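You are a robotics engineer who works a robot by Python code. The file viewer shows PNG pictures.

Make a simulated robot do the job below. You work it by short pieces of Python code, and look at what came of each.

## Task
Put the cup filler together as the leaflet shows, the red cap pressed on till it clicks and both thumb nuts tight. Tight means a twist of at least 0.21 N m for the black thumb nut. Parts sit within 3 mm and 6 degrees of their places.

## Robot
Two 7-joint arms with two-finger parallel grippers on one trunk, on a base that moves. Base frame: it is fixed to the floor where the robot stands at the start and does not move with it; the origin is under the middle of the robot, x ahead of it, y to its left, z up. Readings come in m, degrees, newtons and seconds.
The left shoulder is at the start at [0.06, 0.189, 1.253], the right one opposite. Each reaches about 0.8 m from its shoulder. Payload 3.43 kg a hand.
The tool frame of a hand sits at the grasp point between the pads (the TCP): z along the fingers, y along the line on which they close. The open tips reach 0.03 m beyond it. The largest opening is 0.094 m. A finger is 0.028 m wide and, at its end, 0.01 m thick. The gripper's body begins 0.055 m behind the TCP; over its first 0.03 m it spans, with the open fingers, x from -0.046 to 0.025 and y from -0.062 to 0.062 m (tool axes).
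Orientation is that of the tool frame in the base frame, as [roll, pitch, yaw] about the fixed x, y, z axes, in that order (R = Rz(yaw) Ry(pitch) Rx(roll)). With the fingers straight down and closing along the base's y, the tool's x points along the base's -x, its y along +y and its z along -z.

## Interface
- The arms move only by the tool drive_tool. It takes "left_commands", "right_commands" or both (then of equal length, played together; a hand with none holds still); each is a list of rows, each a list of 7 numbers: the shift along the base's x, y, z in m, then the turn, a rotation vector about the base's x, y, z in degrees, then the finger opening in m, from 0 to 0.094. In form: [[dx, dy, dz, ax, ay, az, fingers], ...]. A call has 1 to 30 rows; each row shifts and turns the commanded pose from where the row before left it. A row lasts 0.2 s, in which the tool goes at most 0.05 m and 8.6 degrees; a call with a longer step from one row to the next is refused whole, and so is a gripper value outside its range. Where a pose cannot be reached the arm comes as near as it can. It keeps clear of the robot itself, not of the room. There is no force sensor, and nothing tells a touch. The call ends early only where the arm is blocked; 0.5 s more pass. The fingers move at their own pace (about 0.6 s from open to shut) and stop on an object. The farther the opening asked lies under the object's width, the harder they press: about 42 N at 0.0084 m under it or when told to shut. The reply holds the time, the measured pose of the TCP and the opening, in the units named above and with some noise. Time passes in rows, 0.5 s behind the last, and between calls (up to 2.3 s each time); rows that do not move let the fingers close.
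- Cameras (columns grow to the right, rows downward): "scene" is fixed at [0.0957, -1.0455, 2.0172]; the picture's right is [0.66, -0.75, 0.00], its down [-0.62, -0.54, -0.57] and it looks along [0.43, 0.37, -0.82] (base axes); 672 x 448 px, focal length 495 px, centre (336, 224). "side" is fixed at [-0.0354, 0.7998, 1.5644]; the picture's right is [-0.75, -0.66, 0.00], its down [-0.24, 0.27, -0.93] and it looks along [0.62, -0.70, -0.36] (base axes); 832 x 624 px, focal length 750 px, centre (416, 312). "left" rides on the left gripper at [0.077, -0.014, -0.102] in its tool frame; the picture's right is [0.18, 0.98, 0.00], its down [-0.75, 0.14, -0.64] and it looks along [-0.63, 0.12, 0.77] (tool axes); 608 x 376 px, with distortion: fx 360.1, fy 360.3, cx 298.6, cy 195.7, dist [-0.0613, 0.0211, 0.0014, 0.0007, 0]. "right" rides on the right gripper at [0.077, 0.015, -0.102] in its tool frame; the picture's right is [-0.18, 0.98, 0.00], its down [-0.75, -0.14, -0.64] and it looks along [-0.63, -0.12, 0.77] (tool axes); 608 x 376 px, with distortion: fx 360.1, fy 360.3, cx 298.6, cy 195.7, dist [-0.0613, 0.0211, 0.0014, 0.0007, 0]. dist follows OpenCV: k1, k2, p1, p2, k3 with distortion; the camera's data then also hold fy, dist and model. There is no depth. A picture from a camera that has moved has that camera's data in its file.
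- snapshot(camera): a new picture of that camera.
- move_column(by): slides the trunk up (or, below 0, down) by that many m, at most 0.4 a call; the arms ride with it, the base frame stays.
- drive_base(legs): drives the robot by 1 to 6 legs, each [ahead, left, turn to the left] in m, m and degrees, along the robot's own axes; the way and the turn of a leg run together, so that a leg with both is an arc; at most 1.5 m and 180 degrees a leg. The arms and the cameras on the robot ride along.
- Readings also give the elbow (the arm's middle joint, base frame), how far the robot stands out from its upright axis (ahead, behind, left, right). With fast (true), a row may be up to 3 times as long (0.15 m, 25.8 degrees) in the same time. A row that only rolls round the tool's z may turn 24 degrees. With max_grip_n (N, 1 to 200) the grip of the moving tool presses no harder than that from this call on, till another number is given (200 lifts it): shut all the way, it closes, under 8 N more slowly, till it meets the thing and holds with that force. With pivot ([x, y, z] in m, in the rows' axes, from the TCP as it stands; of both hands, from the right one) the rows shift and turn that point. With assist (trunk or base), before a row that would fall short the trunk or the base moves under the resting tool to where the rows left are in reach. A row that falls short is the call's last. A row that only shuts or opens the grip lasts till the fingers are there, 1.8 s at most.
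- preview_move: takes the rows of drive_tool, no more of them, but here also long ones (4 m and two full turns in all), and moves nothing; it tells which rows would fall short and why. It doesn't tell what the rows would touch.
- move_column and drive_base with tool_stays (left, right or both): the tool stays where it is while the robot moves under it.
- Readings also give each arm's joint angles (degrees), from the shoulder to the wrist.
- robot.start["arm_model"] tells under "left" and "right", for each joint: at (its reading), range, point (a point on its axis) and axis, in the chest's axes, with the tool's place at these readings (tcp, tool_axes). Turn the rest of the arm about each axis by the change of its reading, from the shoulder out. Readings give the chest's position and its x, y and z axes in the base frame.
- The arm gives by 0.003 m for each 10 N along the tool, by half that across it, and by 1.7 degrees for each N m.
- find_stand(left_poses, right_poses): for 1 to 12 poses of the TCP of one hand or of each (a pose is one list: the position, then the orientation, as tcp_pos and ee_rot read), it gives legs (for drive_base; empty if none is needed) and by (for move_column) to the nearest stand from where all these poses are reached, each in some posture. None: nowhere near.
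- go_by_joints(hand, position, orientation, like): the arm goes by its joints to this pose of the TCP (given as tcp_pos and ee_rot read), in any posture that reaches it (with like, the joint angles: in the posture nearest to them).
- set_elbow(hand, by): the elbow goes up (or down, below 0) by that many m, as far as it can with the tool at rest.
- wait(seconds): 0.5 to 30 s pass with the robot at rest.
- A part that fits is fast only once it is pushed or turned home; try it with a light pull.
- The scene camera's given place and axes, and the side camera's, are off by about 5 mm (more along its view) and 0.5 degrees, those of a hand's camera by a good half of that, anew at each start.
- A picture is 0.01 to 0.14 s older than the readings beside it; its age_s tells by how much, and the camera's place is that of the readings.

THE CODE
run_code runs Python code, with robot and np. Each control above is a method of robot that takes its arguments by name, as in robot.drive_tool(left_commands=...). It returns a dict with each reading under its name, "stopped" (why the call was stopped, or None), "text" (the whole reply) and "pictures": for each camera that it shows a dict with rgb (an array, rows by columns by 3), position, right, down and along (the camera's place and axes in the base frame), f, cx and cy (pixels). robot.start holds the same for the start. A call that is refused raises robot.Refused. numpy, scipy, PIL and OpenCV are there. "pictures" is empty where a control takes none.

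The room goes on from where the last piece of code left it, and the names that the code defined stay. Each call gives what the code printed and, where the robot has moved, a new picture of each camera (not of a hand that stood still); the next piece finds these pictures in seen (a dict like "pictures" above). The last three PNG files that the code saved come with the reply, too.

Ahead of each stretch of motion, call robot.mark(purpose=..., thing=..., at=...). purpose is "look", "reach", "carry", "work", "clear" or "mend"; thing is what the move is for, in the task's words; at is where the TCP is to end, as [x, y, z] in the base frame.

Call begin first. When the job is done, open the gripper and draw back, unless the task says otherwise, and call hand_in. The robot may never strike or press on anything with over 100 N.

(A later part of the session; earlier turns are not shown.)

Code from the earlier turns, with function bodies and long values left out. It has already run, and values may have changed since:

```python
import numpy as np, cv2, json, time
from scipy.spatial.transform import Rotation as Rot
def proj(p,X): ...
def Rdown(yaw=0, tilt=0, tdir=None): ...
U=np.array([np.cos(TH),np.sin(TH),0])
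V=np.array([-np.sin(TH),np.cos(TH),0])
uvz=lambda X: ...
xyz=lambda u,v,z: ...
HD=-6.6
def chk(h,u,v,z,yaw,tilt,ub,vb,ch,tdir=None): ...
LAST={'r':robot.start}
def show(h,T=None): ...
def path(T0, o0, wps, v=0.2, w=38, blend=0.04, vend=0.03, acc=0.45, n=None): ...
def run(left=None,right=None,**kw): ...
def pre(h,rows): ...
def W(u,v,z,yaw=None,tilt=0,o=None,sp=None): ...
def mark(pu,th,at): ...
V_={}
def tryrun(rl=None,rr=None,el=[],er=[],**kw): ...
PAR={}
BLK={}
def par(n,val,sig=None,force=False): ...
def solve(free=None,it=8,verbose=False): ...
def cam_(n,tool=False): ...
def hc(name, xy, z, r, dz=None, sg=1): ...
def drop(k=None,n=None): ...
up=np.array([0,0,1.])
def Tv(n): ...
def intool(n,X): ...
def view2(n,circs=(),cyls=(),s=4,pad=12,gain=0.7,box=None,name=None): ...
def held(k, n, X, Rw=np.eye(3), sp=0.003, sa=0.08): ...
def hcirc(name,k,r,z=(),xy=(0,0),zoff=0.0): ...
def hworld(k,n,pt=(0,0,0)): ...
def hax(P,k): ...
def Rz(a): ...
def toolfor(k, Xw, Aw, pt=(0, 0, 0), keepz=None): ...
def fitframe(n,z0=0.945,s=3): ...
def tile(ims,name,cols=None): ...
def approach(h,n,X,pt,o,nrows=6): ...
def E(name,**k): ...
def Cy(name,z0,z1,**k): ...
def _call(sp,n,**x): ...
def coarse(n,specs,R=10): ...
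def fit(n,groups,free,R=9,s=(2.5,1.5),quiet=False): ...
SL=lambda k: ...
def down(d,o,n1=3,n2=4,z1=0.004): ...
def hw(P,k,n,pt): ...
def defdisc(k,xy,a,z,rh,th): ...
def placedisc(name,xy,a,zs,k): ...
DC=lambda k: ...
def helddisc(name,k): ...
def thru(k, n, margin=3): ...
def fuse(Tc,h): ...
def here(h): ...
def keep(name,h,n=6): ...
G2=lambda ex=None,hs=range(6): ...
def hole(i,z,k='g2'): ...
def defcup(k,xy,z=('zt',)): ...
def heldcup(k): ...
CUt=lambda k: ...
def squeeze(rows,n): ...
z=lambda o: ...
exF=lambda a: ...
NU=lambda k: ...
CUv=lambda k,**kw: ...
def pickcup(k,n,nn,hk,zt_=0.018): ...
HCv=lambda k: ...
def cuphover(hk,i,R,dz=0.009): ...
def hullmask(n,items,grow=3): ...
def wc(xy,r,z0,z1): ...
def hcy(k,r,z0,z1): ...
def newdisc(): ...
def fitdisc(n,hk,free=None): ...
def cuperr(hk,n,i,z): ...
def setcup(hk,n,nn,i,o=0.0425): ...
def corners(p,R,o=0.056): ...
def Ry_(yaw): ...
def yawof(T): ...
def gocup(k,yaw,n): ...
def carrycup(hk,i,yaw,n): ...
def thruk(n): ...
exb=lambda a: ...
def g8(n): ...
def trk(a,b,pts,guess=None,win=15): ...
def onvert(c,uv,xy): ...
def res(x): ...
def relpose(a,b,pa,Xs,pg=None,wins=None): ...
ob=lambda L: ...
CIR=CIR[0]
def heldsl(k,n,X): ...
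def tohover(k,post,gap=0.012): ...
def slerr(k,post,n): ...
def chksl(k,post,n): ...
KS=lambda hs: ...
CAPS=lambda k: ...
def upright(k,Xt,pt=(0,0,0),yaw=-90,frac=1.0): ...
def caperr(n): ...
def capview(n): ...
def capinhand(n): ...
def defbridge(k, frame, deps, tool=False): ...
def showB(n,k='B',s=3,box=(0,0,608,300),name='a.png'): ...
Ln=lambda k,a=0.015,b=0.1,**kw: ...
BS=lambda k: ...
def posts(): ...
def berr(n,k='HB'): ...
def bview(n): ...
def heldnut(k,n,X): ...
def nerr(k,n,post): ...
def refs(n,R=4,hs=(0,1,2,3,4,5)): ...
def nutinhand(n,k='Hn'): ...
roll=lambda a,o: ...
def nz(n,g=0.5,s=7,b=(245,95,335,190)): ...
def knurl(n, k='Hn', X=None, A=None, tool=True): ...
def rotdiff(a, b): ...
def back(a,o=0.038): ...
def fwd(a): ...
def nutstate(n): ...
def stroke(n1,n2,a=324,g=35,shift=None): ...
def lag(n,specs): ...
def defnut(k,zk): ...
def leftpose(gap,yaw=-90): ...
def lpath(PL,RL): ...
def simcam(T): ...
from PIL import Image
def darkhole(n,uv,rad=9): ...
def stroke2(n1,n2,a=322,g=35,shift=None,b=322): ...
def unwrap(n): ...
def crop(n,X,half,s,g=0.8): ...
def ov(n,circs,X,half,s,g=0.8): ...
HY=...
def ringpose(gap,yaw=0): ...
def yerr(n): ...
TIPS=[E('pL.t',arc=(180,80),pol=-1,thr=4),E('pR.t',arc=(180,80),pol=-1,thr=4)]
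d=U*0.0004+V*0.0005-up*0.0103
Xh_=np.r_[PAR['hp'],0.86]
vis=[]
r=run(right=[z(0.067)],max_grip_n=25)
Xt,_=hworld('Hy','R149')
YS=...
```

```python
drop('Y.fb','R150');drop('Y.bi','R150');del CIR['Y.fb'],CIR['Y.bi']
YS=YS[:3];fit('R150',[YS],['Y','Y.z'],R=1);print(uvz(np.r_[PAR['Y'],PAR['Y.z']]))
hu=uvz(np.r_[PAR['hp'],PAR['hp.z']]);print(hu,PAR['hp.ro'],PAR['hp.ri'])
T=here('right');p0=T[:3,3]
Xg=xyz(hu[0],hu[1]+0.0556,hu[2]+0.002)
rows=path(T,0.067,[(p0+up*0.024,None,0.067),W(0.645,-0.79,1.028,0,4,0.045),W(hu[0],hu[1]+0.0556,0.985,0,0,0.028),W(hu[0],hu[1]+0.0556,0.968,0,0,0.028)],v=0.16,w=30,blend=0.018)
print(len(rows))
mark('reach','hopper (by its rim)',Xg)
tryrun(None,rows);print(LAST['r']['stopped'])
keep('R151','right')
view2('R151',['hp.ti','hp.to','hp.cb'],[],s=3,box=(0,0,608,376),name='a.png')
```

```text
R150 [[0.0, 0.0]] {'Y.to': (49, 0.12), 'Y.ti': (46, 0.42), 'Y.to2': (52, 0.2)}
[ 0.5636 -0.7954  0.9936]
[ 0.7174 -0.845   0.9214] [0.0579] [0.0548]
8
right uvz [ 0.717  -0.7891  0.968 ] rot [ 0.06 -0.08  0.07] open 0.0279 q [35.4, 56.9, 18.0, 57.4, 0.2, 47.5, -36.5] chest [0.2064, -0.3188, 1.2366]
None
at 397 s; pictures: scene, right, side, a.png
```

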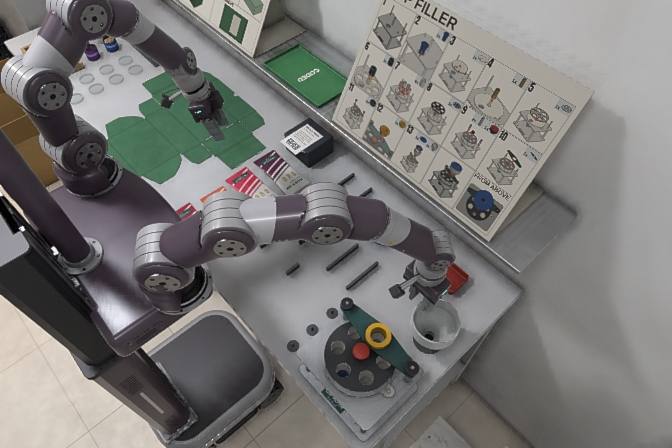

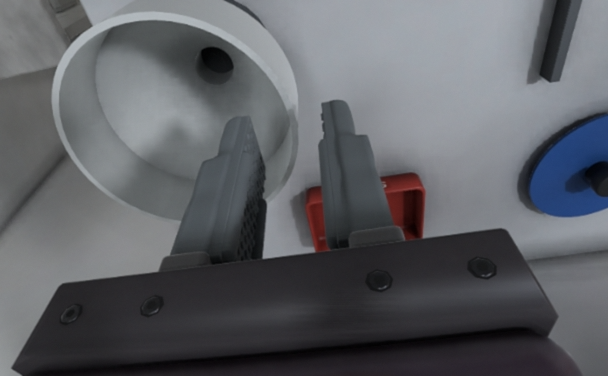

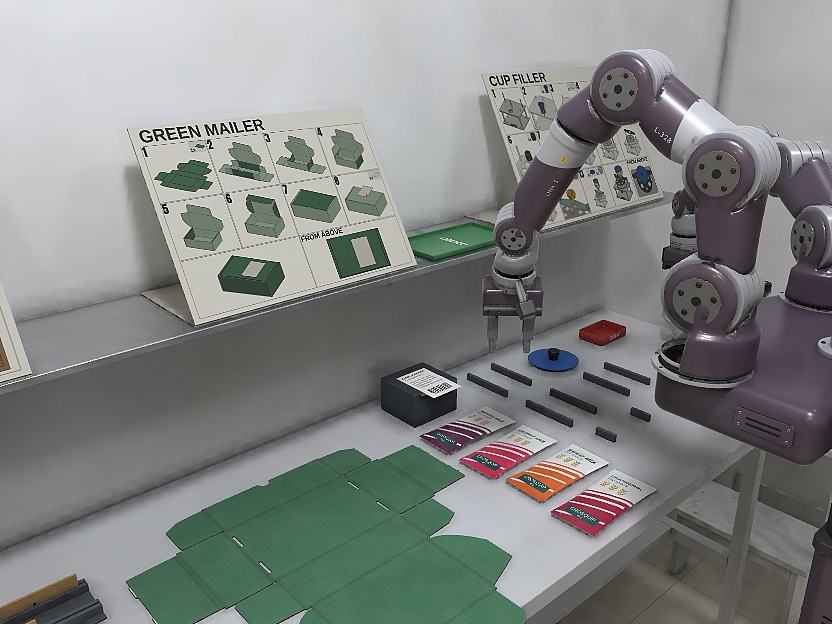

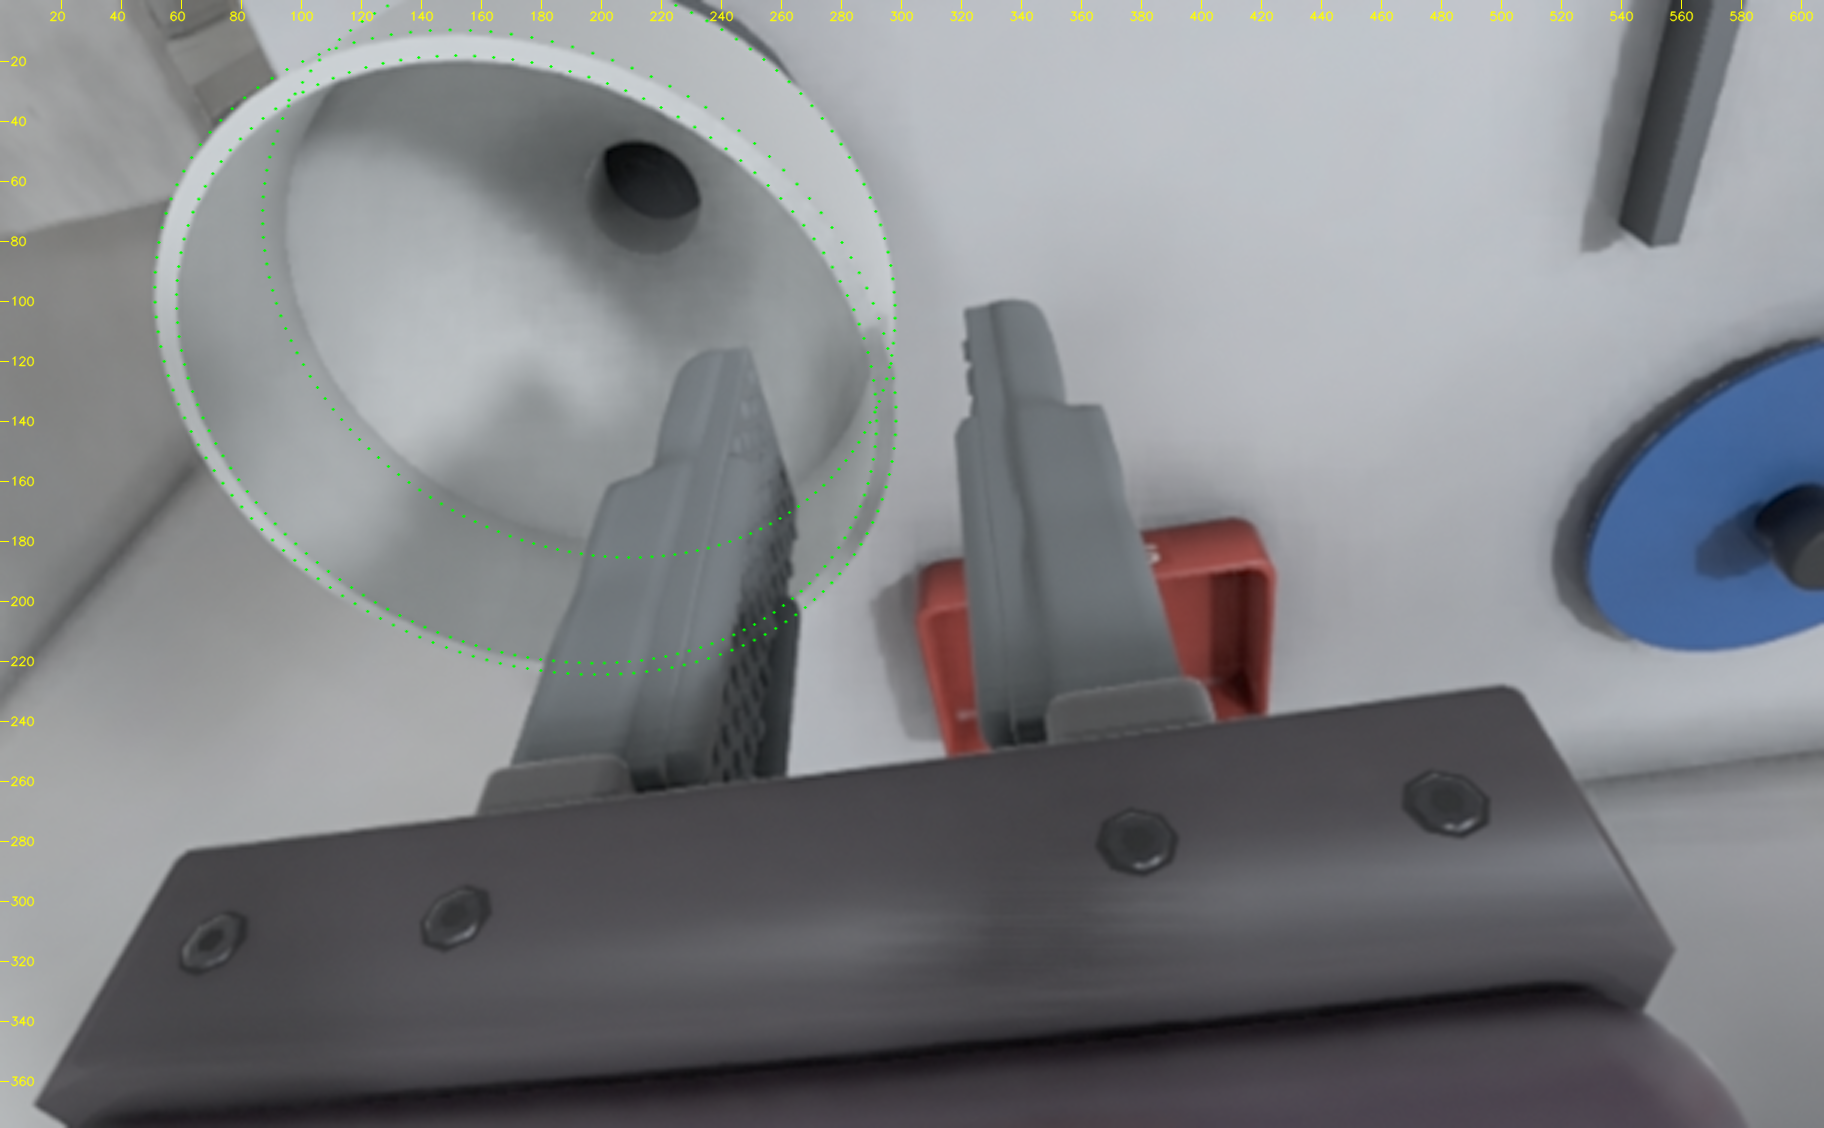

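```python
CIR['hp.to2']=CIR['hp.to'];CIR['hp.ti2']=CIR['hp.ti']
fit('R151',[[E('hp.ti',arc=(0,110),pol=1,thr=2),E('hp.to',arc=(0,110),pol=-1,thr=2)]],['vd.R151'],R=4)
c=cam_('R151')
# axis point nearest to the rays through the neck circles' centres
for nm,uv in (('top',(214,65.5)),('bot',(220,54.5))):
    zs=np.linspace(0.79,0.87,161);P=np.c_[np.tile(PAR['hp'],(161,1)),zs];q=proj(c,P);i=np.argmin(np.linalg.norm(q-uv,axis=1));print(nm,zs[i],q[i])
par('hp.rn',np.array([0.0135]),[0.003],force=True);par('hp.znt',np.array([0.832]),[0.01],force=True);par('hp.znb',np.array([0.808]),[0.01],force=True);par('hp.zci',np.array([0.886]),[0.004],force=True)
hc('hp.nt','hp','hp.znt','hp.rn');hc('hp.nb','hp','hp.znb','hp.rn');hc('hp.ci','hp','hp.zci','hp.ri')
view2('R151',['hp.nt','hp.nb'],[],s=10,box=(175,25,255,100),name='a.png')
view2('R151',['hp.ti','hp.to','hp.ci','hp.cb'],[],s=5,box=(40,0,310,230),name='b.png')
```

```text
R151 [[0.0, 1.5]] {'hp.ti': (76, 0.12), 'hp.to': (61, 0.13)}
top 0.8235 [213.9692  65.5919]
bot 0.8005 [219.4903  54.2819]
at 397 s; pictures: a.png, b.png
```

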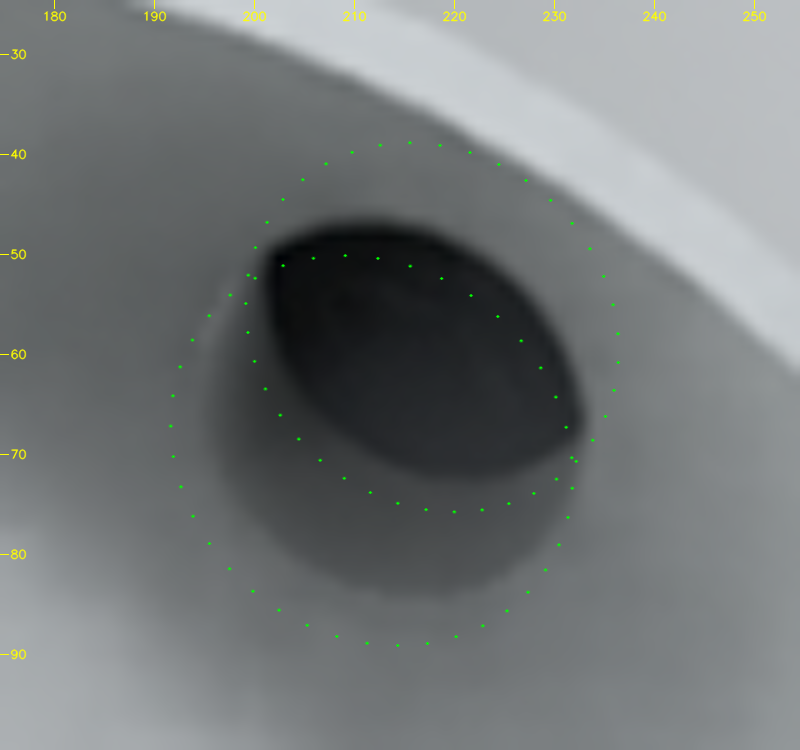

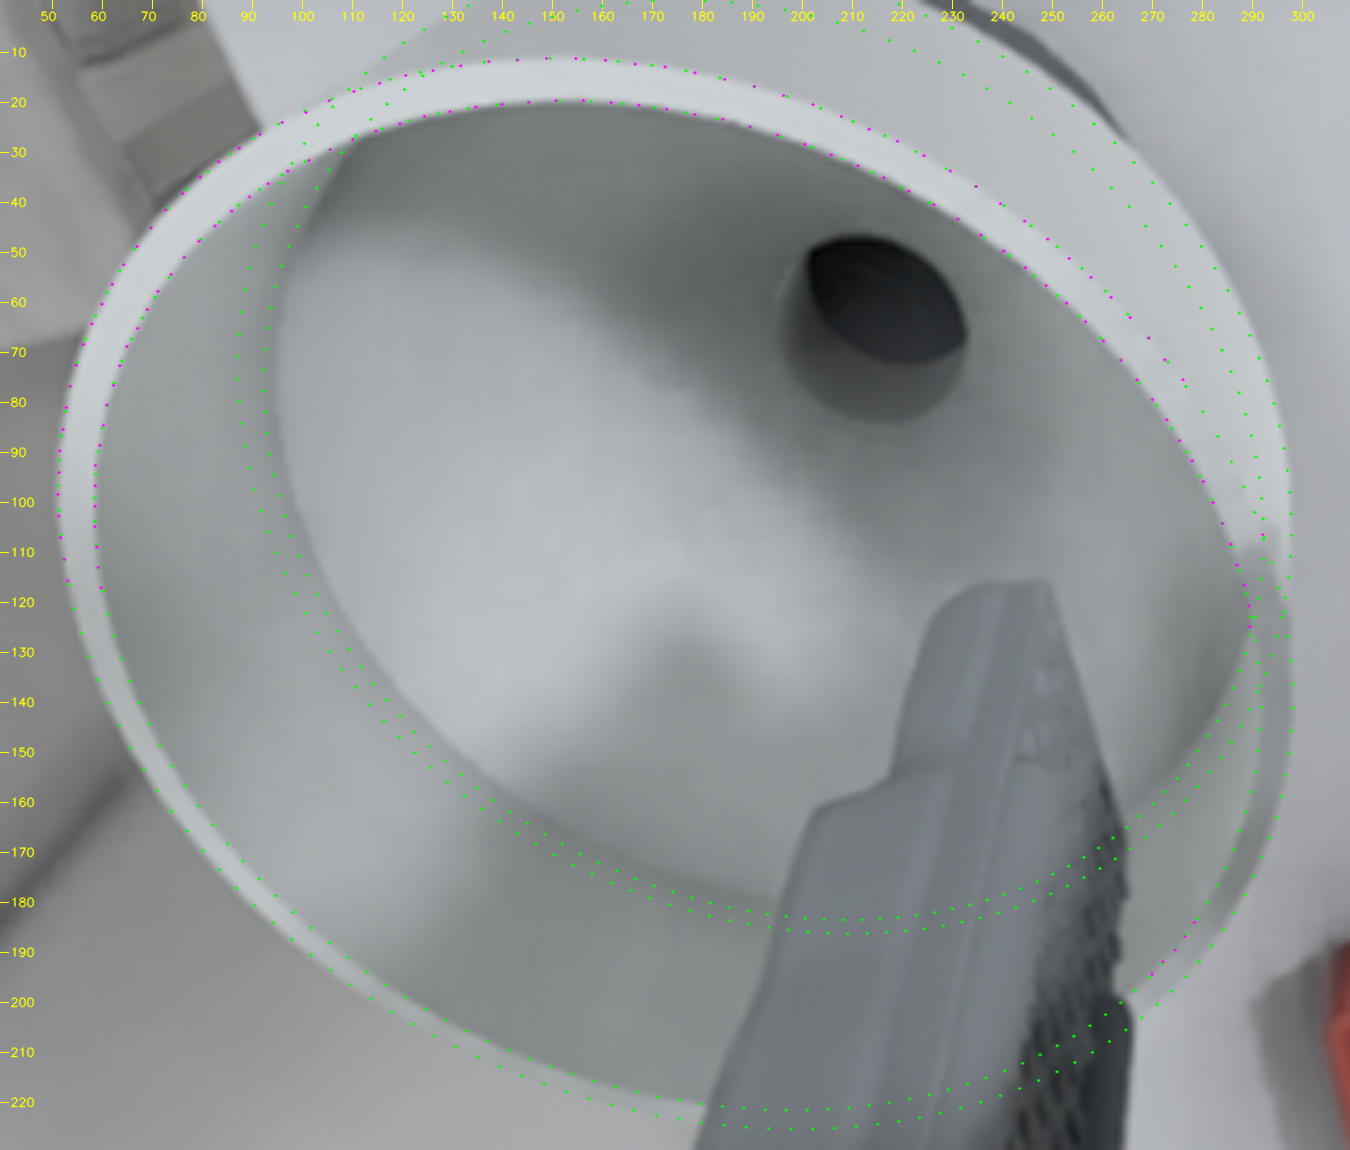

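```python
PAR['hp.znt'][:]=0.8235;PAR['hp.znb'][:]=0.802;PAR['hp.rn'][:]=0.013;PAR['hp.zci'][:]=0.882
par('hp.znt',np.array([0.8235]),[0.01],force=True);par('hp.znb',np.array([0.802]),[0.01],force=True);par('hp.zci',np.array([0.882]),[0.004],force=True)
def HPs(p): return [E(p+'.ti',arc=(0,100),pol=1,thr=2),E(p+'.to',arc=(0,100),pol=-1,thr=2),E(p+'.ti2',arc=(180,80),pol=1,thr=2),E(p+'.to2',arc=(180,80),thr=2)]
fit('R151',[HPs('hp')],['vd.R151'],R=2)
fit('R151',[[E('hp.nt',thr=1.5)],[E('hp.nb',arc=(180,50),thr=2)],[E('hp.ci',arc=(180,70),thr=0.6)]],['hp.znt','hp.rn','hp.znb','hp.zci'],R=3)
solve(['vd.R151','hp','hp.z','hp.ro','hp.ri','hp.znt','hp.rn','hp.znb','hp.zci']+[k for k in PAR if k.startswith('vd.') and any(b[0] in('hp.ti','hp.to') and b[1]==k[3:] for b in BLK)])
print(uvz(np.r_[PAR['hp'],PAR['hp.z']]),{k:PAR[k] for k in PAR if k.startswith('hp.')},PAR['vd.R151'])
fit('R151',[HPs('hp')+[E('hp.nt',thr=1.5),E('hp.nb',arc=(180,50),thr=2),E('hp.ci',arc=(180,70),thr=0.6)]],['vd.R151','hp.znt','hp.rn','hp.znb','hp.zci'],R=1)
print(intool('R151',np.r_[PAR['hp'],PAR['hp.z']]))
view2('R151',['hp.ti','hp.to','hp.ci','hp.nt','hp.nb'],[],s=5,box=(40,0,310,230),name='b.png')
```

```text
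R151 [[0.0, 0.0]] {'hp.ti': (72, 0.13), 'hp.to': (57, 0.13), 'hp.ti2': (45, 0.08), 'hp.to2': (41, 0.16)}
R151 [[0.5, 0.0], [-0.5, 0.5], [-0.5, 0.0]] {'hp.nt': (55, 0.54), 'hp.nb': (15, 0.15), 'hp.ci': (41, 0.24)}
[ 0.7174 -0.8451  0.9213] {'hp.z': array([0.9213]), 'hp.ro': array([0.0579]), 'hp.ri': array([0.0548]), 'hp.zc': array([0.885]), 'hp.rn': array([0.0132]), 'hp.znt': array([0.8238]), 'hp.znb': array([0.8024]), 'hp.zci': array([0.8824])} [ 0.0005  0.0001  0.0004 -0.0005  0.0001  0.0001]
R151 [[0.0, 0.0]] {'hp.ti': (72, 0.14), 'hp.to': (57, 0.14), 'hp.ti2': (45, 0.09), 'hp.to2': (42, 0.15), 'hp.nt': (55, 0.56), 'hp.nb': (15, 0.14), 'hp.ci': (41, 0.24)}
[-0.0008 -0.0561  0.0463]
at 397 s; pictures: b.png
```

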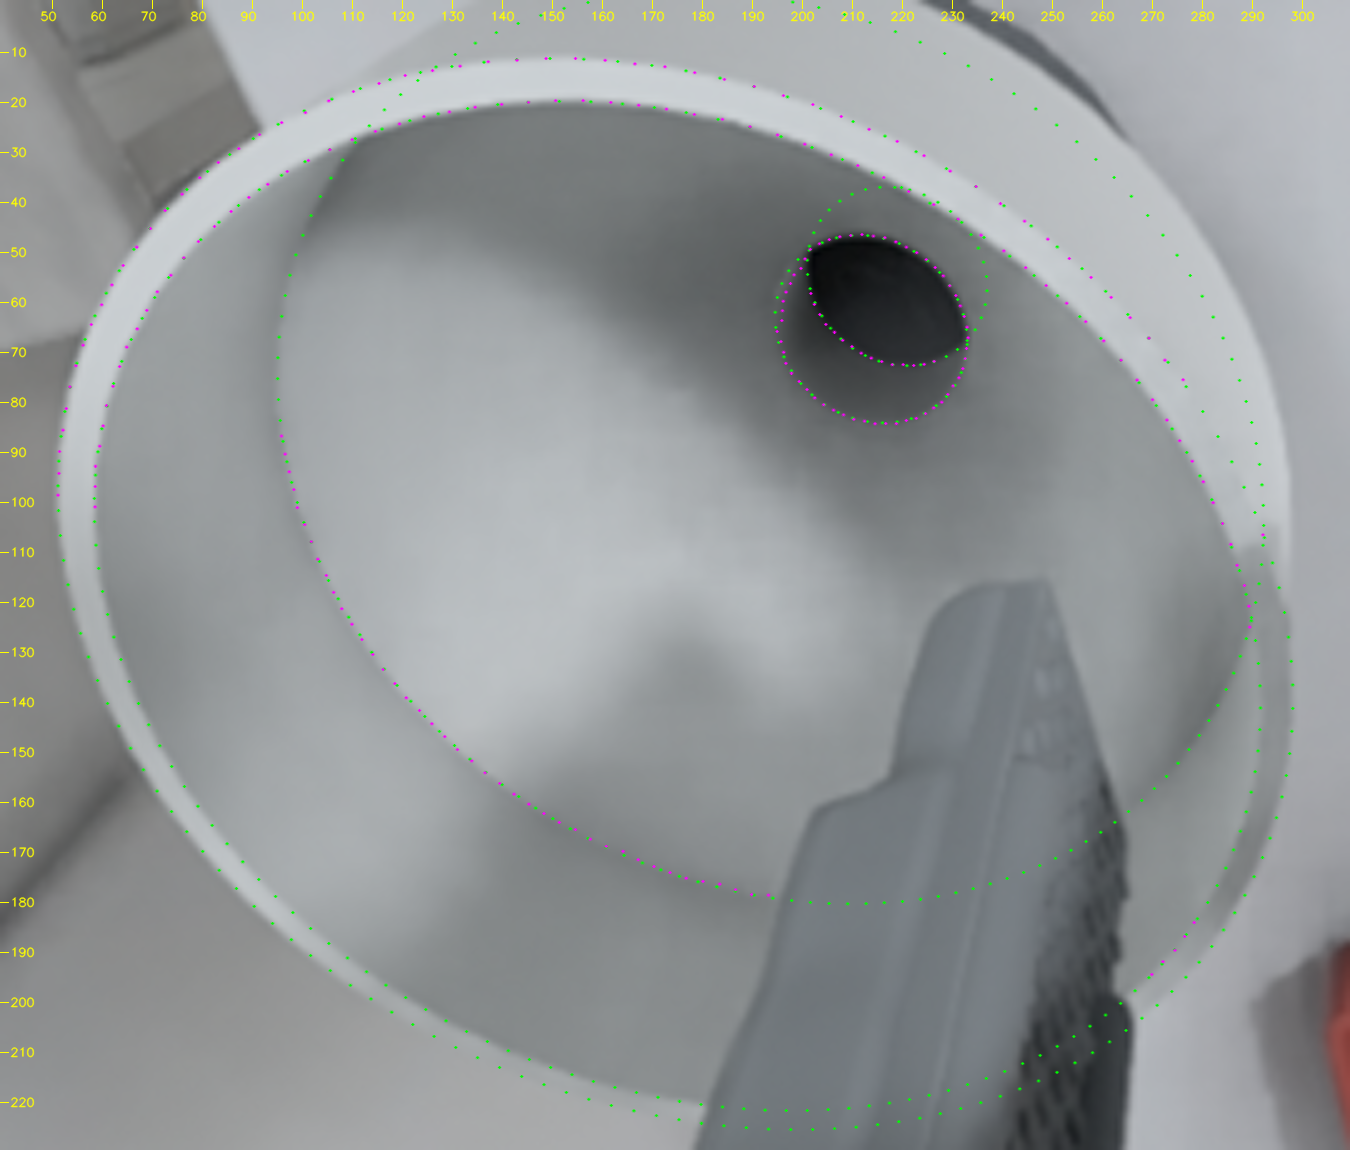

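```python
XH=np.r_[PAR['hp'],PAR['hp.z']]
rows=approach('right','R151',XH,(0,-0.0556,0.008),0.020,5)+[z(0.0)]
r=run(right=rows,max_grip_n=35);show('right');print(r['stopped'])
keep('R152','right');print(intool('R152',XH))
view2('R152',['hp.ti','hp.to','hp.ci','hp.nt','hp.nb'],[],s=4,box=(0,0,400,290),name='a.png')
```

```text
right uvz [ 0.718  -0.7895  0.9286] rot [ 0.02 -0.23  0.04] open 0.004 q [35.5, 62.5, 18.1, 54.2, 0.2, 45.0, -36.6] chest [0.2067, -0.3188, 1.2366]
None
[ 0.0007 -0.0555  0.0073]
at 400 s; pictures: scene, right, side, a.png
```

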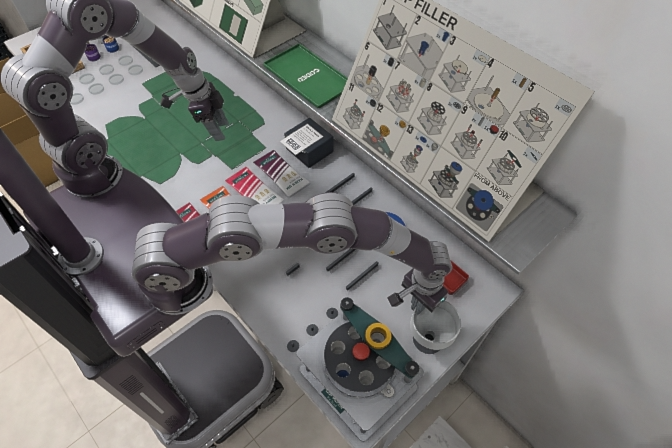

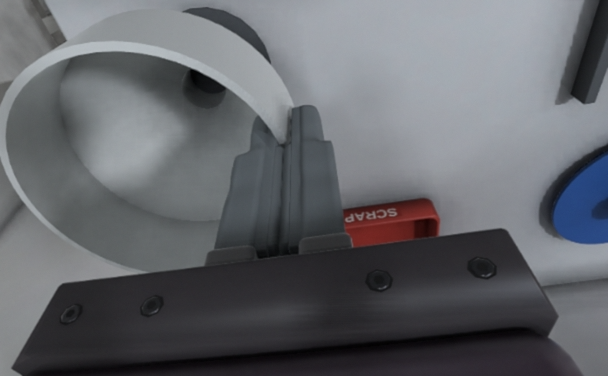

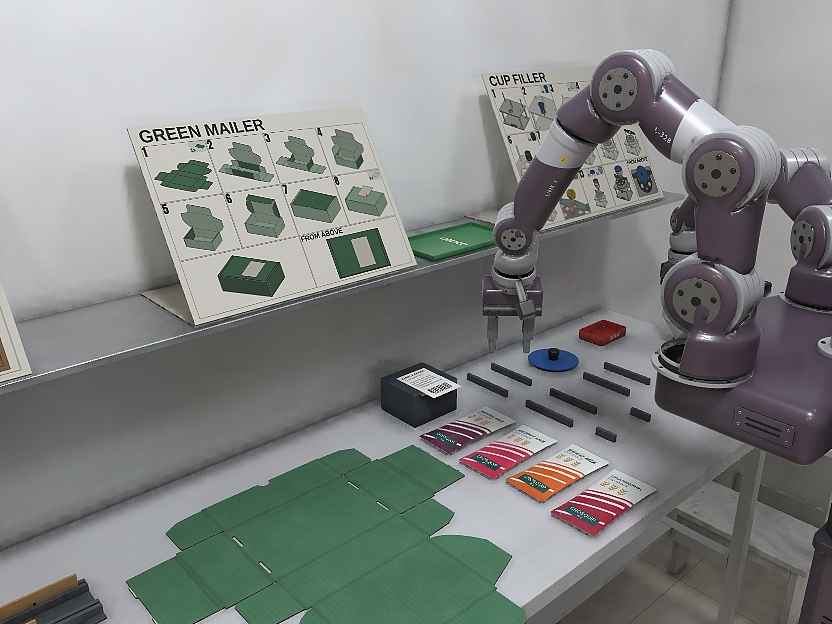

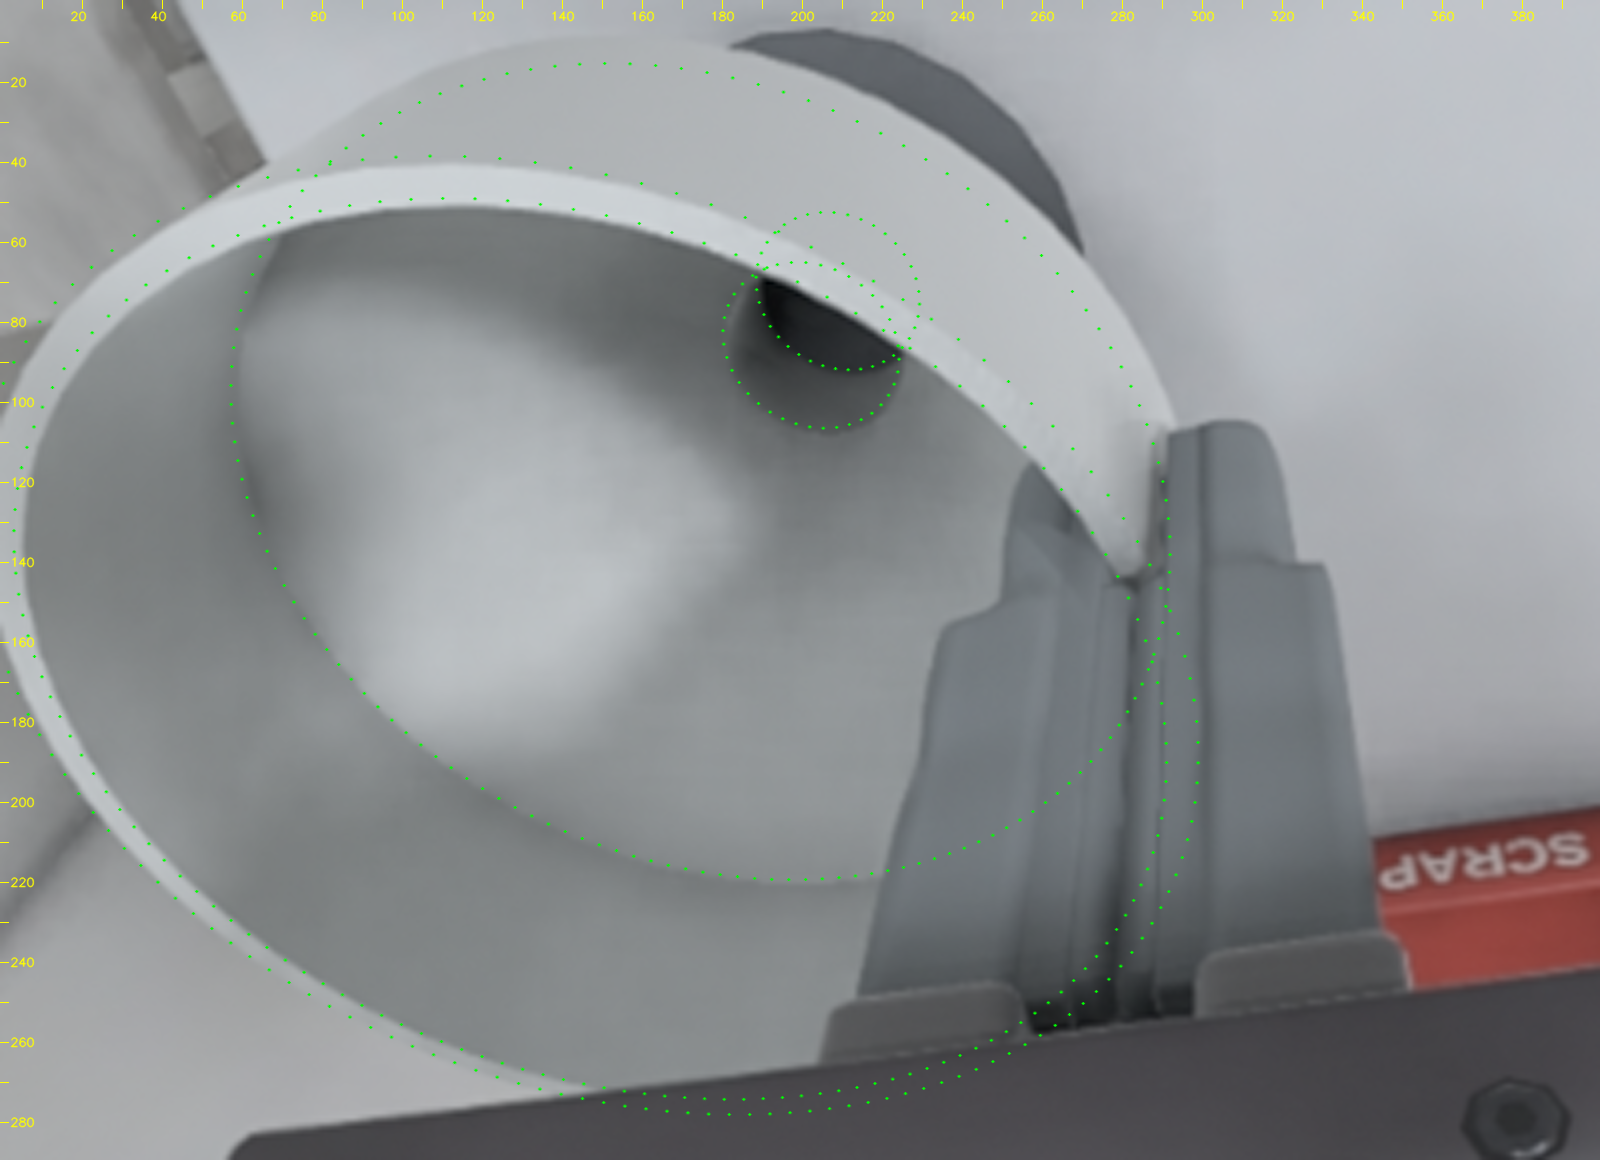

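```python
held('Hh','R152',XH,np.eye(3),0.003,0.05)
zr=PAR['hp.z'][0]
for k_,src in (('hp.nci','hp.zci'),('hp.nnt','hp.znt'),('hp.nnb','hp.znb')): par(k_,PAR[src]-zr,[0.0004],force=True)
for nm,r_,z_ in (('ti','hp.ri',None),('ti2','hp.ri',None),('to','hp.ro',None),('to2','hp.ro',None),('ci','hp.ri','hp.nci'),('nt','hp.rn','hp.nnt'),('nb','hp.rn','hp.nnb'),('cb','hp.ro','hp.nci')):
    hcirc('Hh.'+nm,'Hh',r_,z_) if z_ else hcirc('Hh.'+nm,'Hh',r_)
HH=[E('Hh.ti',arc=(0,100),pol=1,thr=2),E('Hh.to',arc=(0,100),pol=-1,thr=2),E('Hh.ti2',arc=(180,80),pol=1,thr=2),E('Hh.to2',arc=(180,80),thr=2)]
HN=[E('Hh.ci',arc=(180,70),thr=0.6),E('Hh.nb',arc=(180,45),thr=2)]
fit('R152',[HH],['Hh'],R=4);fit('R152',[HH+HN],['Hh'],R=1);print(PAR['Hh'])
def hoppose(gap,yaw=0,frac=1.0):
    A=hax(PAR,'Hh');R0=Rdown(yaw+HD,0);ax=np.cross(R0@A[:,2],up)*frac;R=Rot.from_rotvec(ax).as_matrix()@R0
    return np.r_[PAR['Y'],PAR['Y.z'][0]+gap]-R@(PAR['Hh'][:3]+A@np.array([0,0,PAR['hp.nnb'][0]])),R
def herr(n):
    Xb,A=hworld('Hh',n,(0,0,PAR['hp.nnb'][0]));e=uvz(Xb)-uvz(np.r_[PAR['Y'],PAR['Y.z']]);t=A[:,2]
    print(n,'neck end - ring top (mm)',np.round(e*1e3,2),'tilt',np.round(np.degrees([t@U,t@V]),2));return e
herr('R152');Xh,Rh=hoppose(0.012);print(uvz(Xh))
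T=here('right');p0=T[:3,3]
wps=[(p0+up*0.02,None,0.0,0.07),(p0+up*0.05,None,0.0),W(0.698,-0.781,1.05,0,0,0.0),W(0.652,-0.762,1.115,0,0,0.0),(xyz(0.598,-0.747,1.146),Rh,0.0),(Xh+up*0.010,Rh,0.0),(Xh,Rh,0.0)]
try: rows=path(T,0.0,wps,v=0.16,w=30,blend=0.015)
except Exception as ex: print(ex)
print(len(rows),np.round(np.array(rows)[:,:3]*1e3,1)[:6]);print(pre('right',rows))
view2('R152',['Hh.ti','Hh.to','Hh.ci','Hh.nt','Hh.nb','Hh.cb'],[],s=4,box=(0,0,400,290),name='a.png')
```

```text
R152 [[2.0, 1.5]] {'Hh.ti': (53, 0.13), 'Hh.to': (41, 0.26), 'Hh.ti2': (41, 0.09), 'Hh.to2': (32, 0.1)}
R152 [[0.0, 0.0]] {'Hh.ti': (53, 0.15), 'Hh.to': (40, 0.26), 'Hh.ti2': (41, 0.1), 'Hh.to2': (32, 0.11), 'Hh.ci': (49, 0.3), 'Hh.nb': (15, 0.13)}
[-0.0001 -0.0555  0.0075  0.0008 -0.0027]
R152 neck end - ring top (mm) [ 154.85  -49.5  -191.38] tilt [-0.15 -0.07]
[ 0.5635 -0.7399  1.1319]
12 [[  0.    0.   13.7]
 [  0.    0.   16.4]
 [ -2.5   1.4  29.1]
 [ -7.8   4.5  30.1]
 [ -8.7   5.   29.7]
 [-15.4   8.6  25.8]]
every row is in reach
at 400 s; pictures: scene, side, a.png
```

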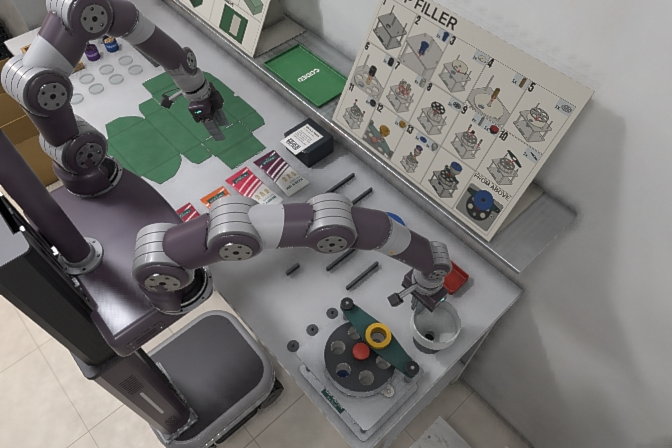

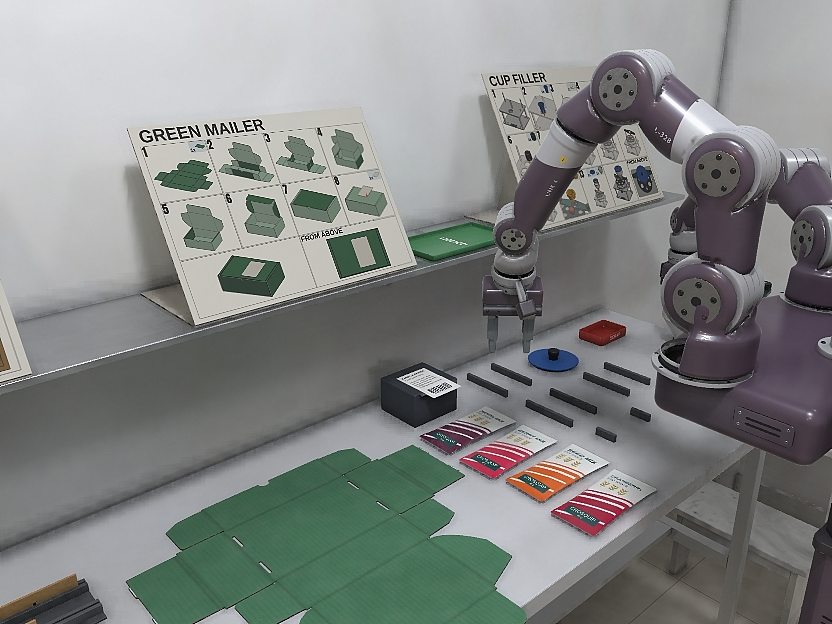

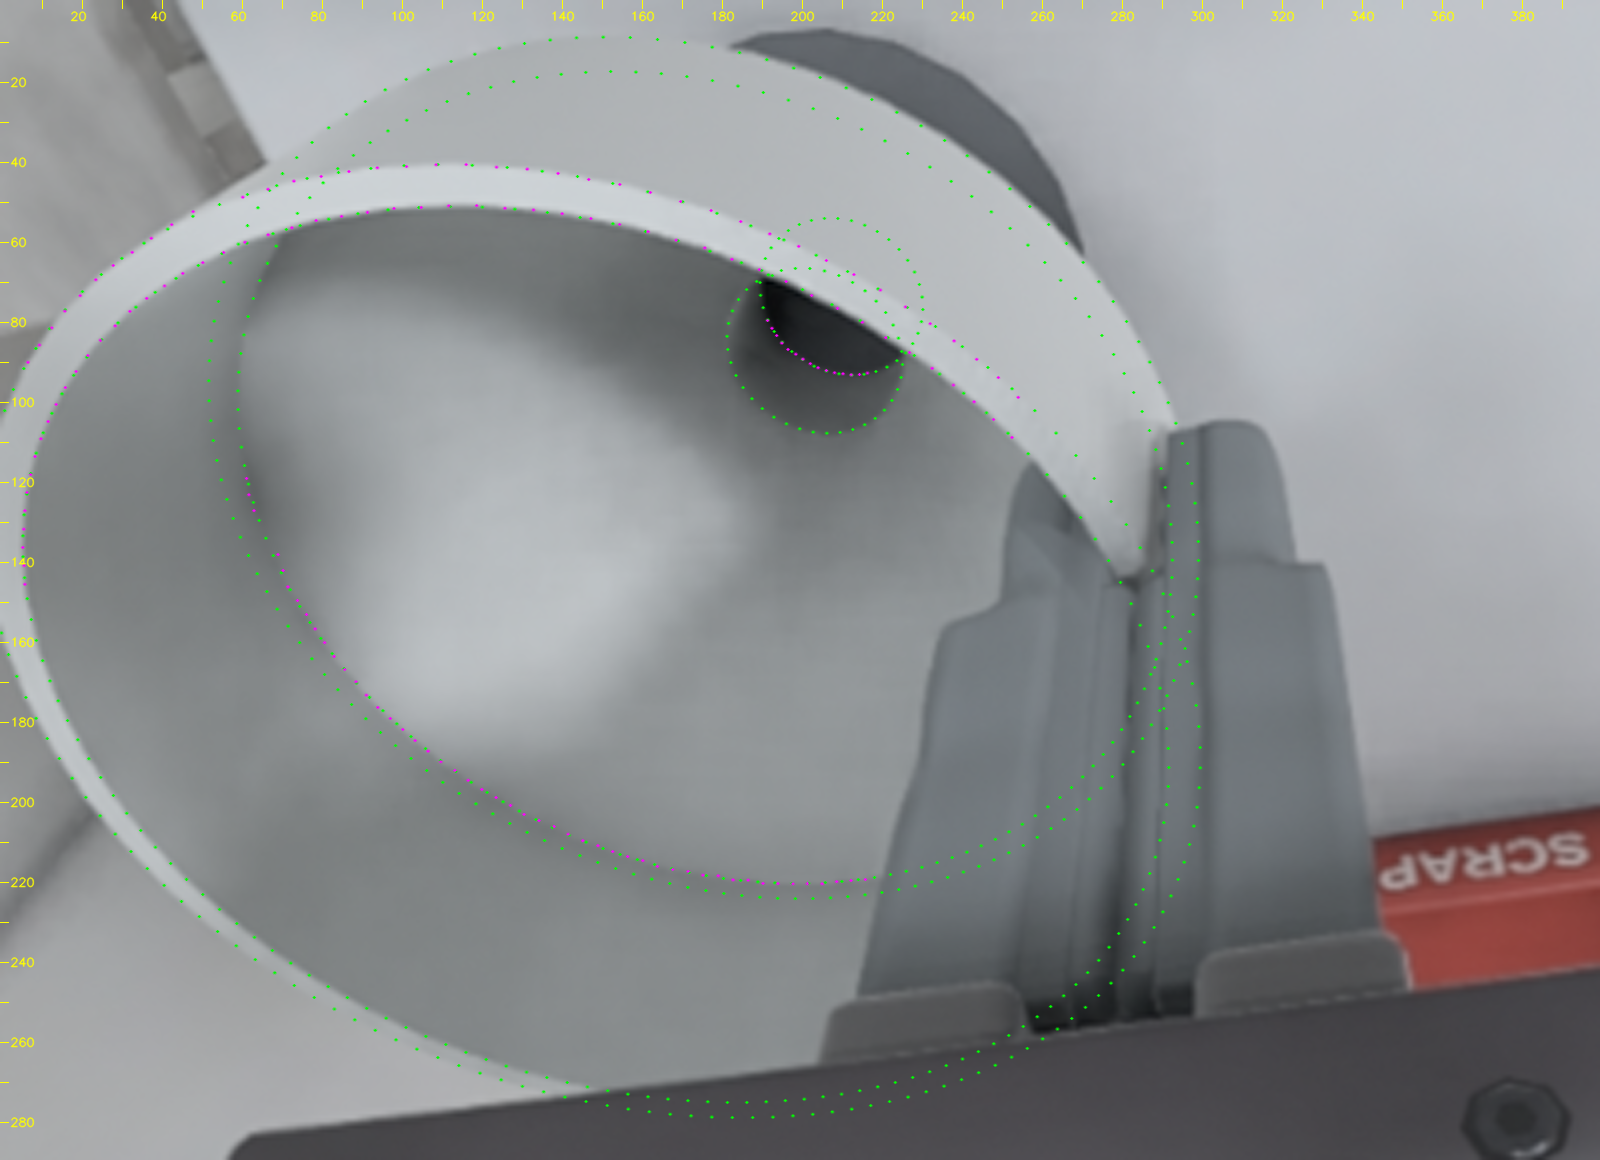

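```python
wps=[(p0+up*0.025,None,0.0,0.05),(p0+up*0.055,None,0.0),W(0.698,-0.781,1.05,0,0,0.0),W(0.652,-0.762,1.115,0,0,0.0),(xyz(0.598,-0.747,1.146),Rh,0.0),(Xh+up*0.010,Rh,0.0),(Xh,Rh,0.0)]
rows=path(T,0.0,wps,v=0.14,w=30,blend=0.015);print(len(rows))
mark('carry','hopper into the yellow ring',hoppose(-0.022)[0])
tryrun(None,rows,max_grip_n=35);print(LAST['r']['stopped'])
keep('R153','right');keep('S11','scene',8)
for b in [b for b in BLK if b[0].startswith('Hh.')]: drop(*b)
fit('R153',[HH],['Hh'],R=4);print(PAR['Hh'])
view2('R153',['Hh.ti','Hh.to','Hh.ci','Hh.nt','Hh.nb','Hh.cb','pL.t','B2.c','Y.ti','K.rim']+['K.h%d'%i for i in range(6)],[],s=3,box=(0,0,608,376),name='a.png')
```

```text
14
right uvz [ 0.5647 -0.7399  1.1336] rot [0.02 0.35 0.03] open 0.004 q [43.1, 10.5, 25.8, 97.0, -0.2, 46.8, -43.9] chest [0.2061, -0.3185, 1.2366]
None
R153 [[0.0, 0.0]] {'Hh.ti': (53, 0.13), 'Hh.to': (41, 0.26), 'Hh.ti2': (41, 0.09), 'Hh.to2': (33, 0.11)}
[-0.0001 -0.0556  0.0076  0.0008 -0.0046]
at 403 s; pictures: scene, right, side, a.png
```

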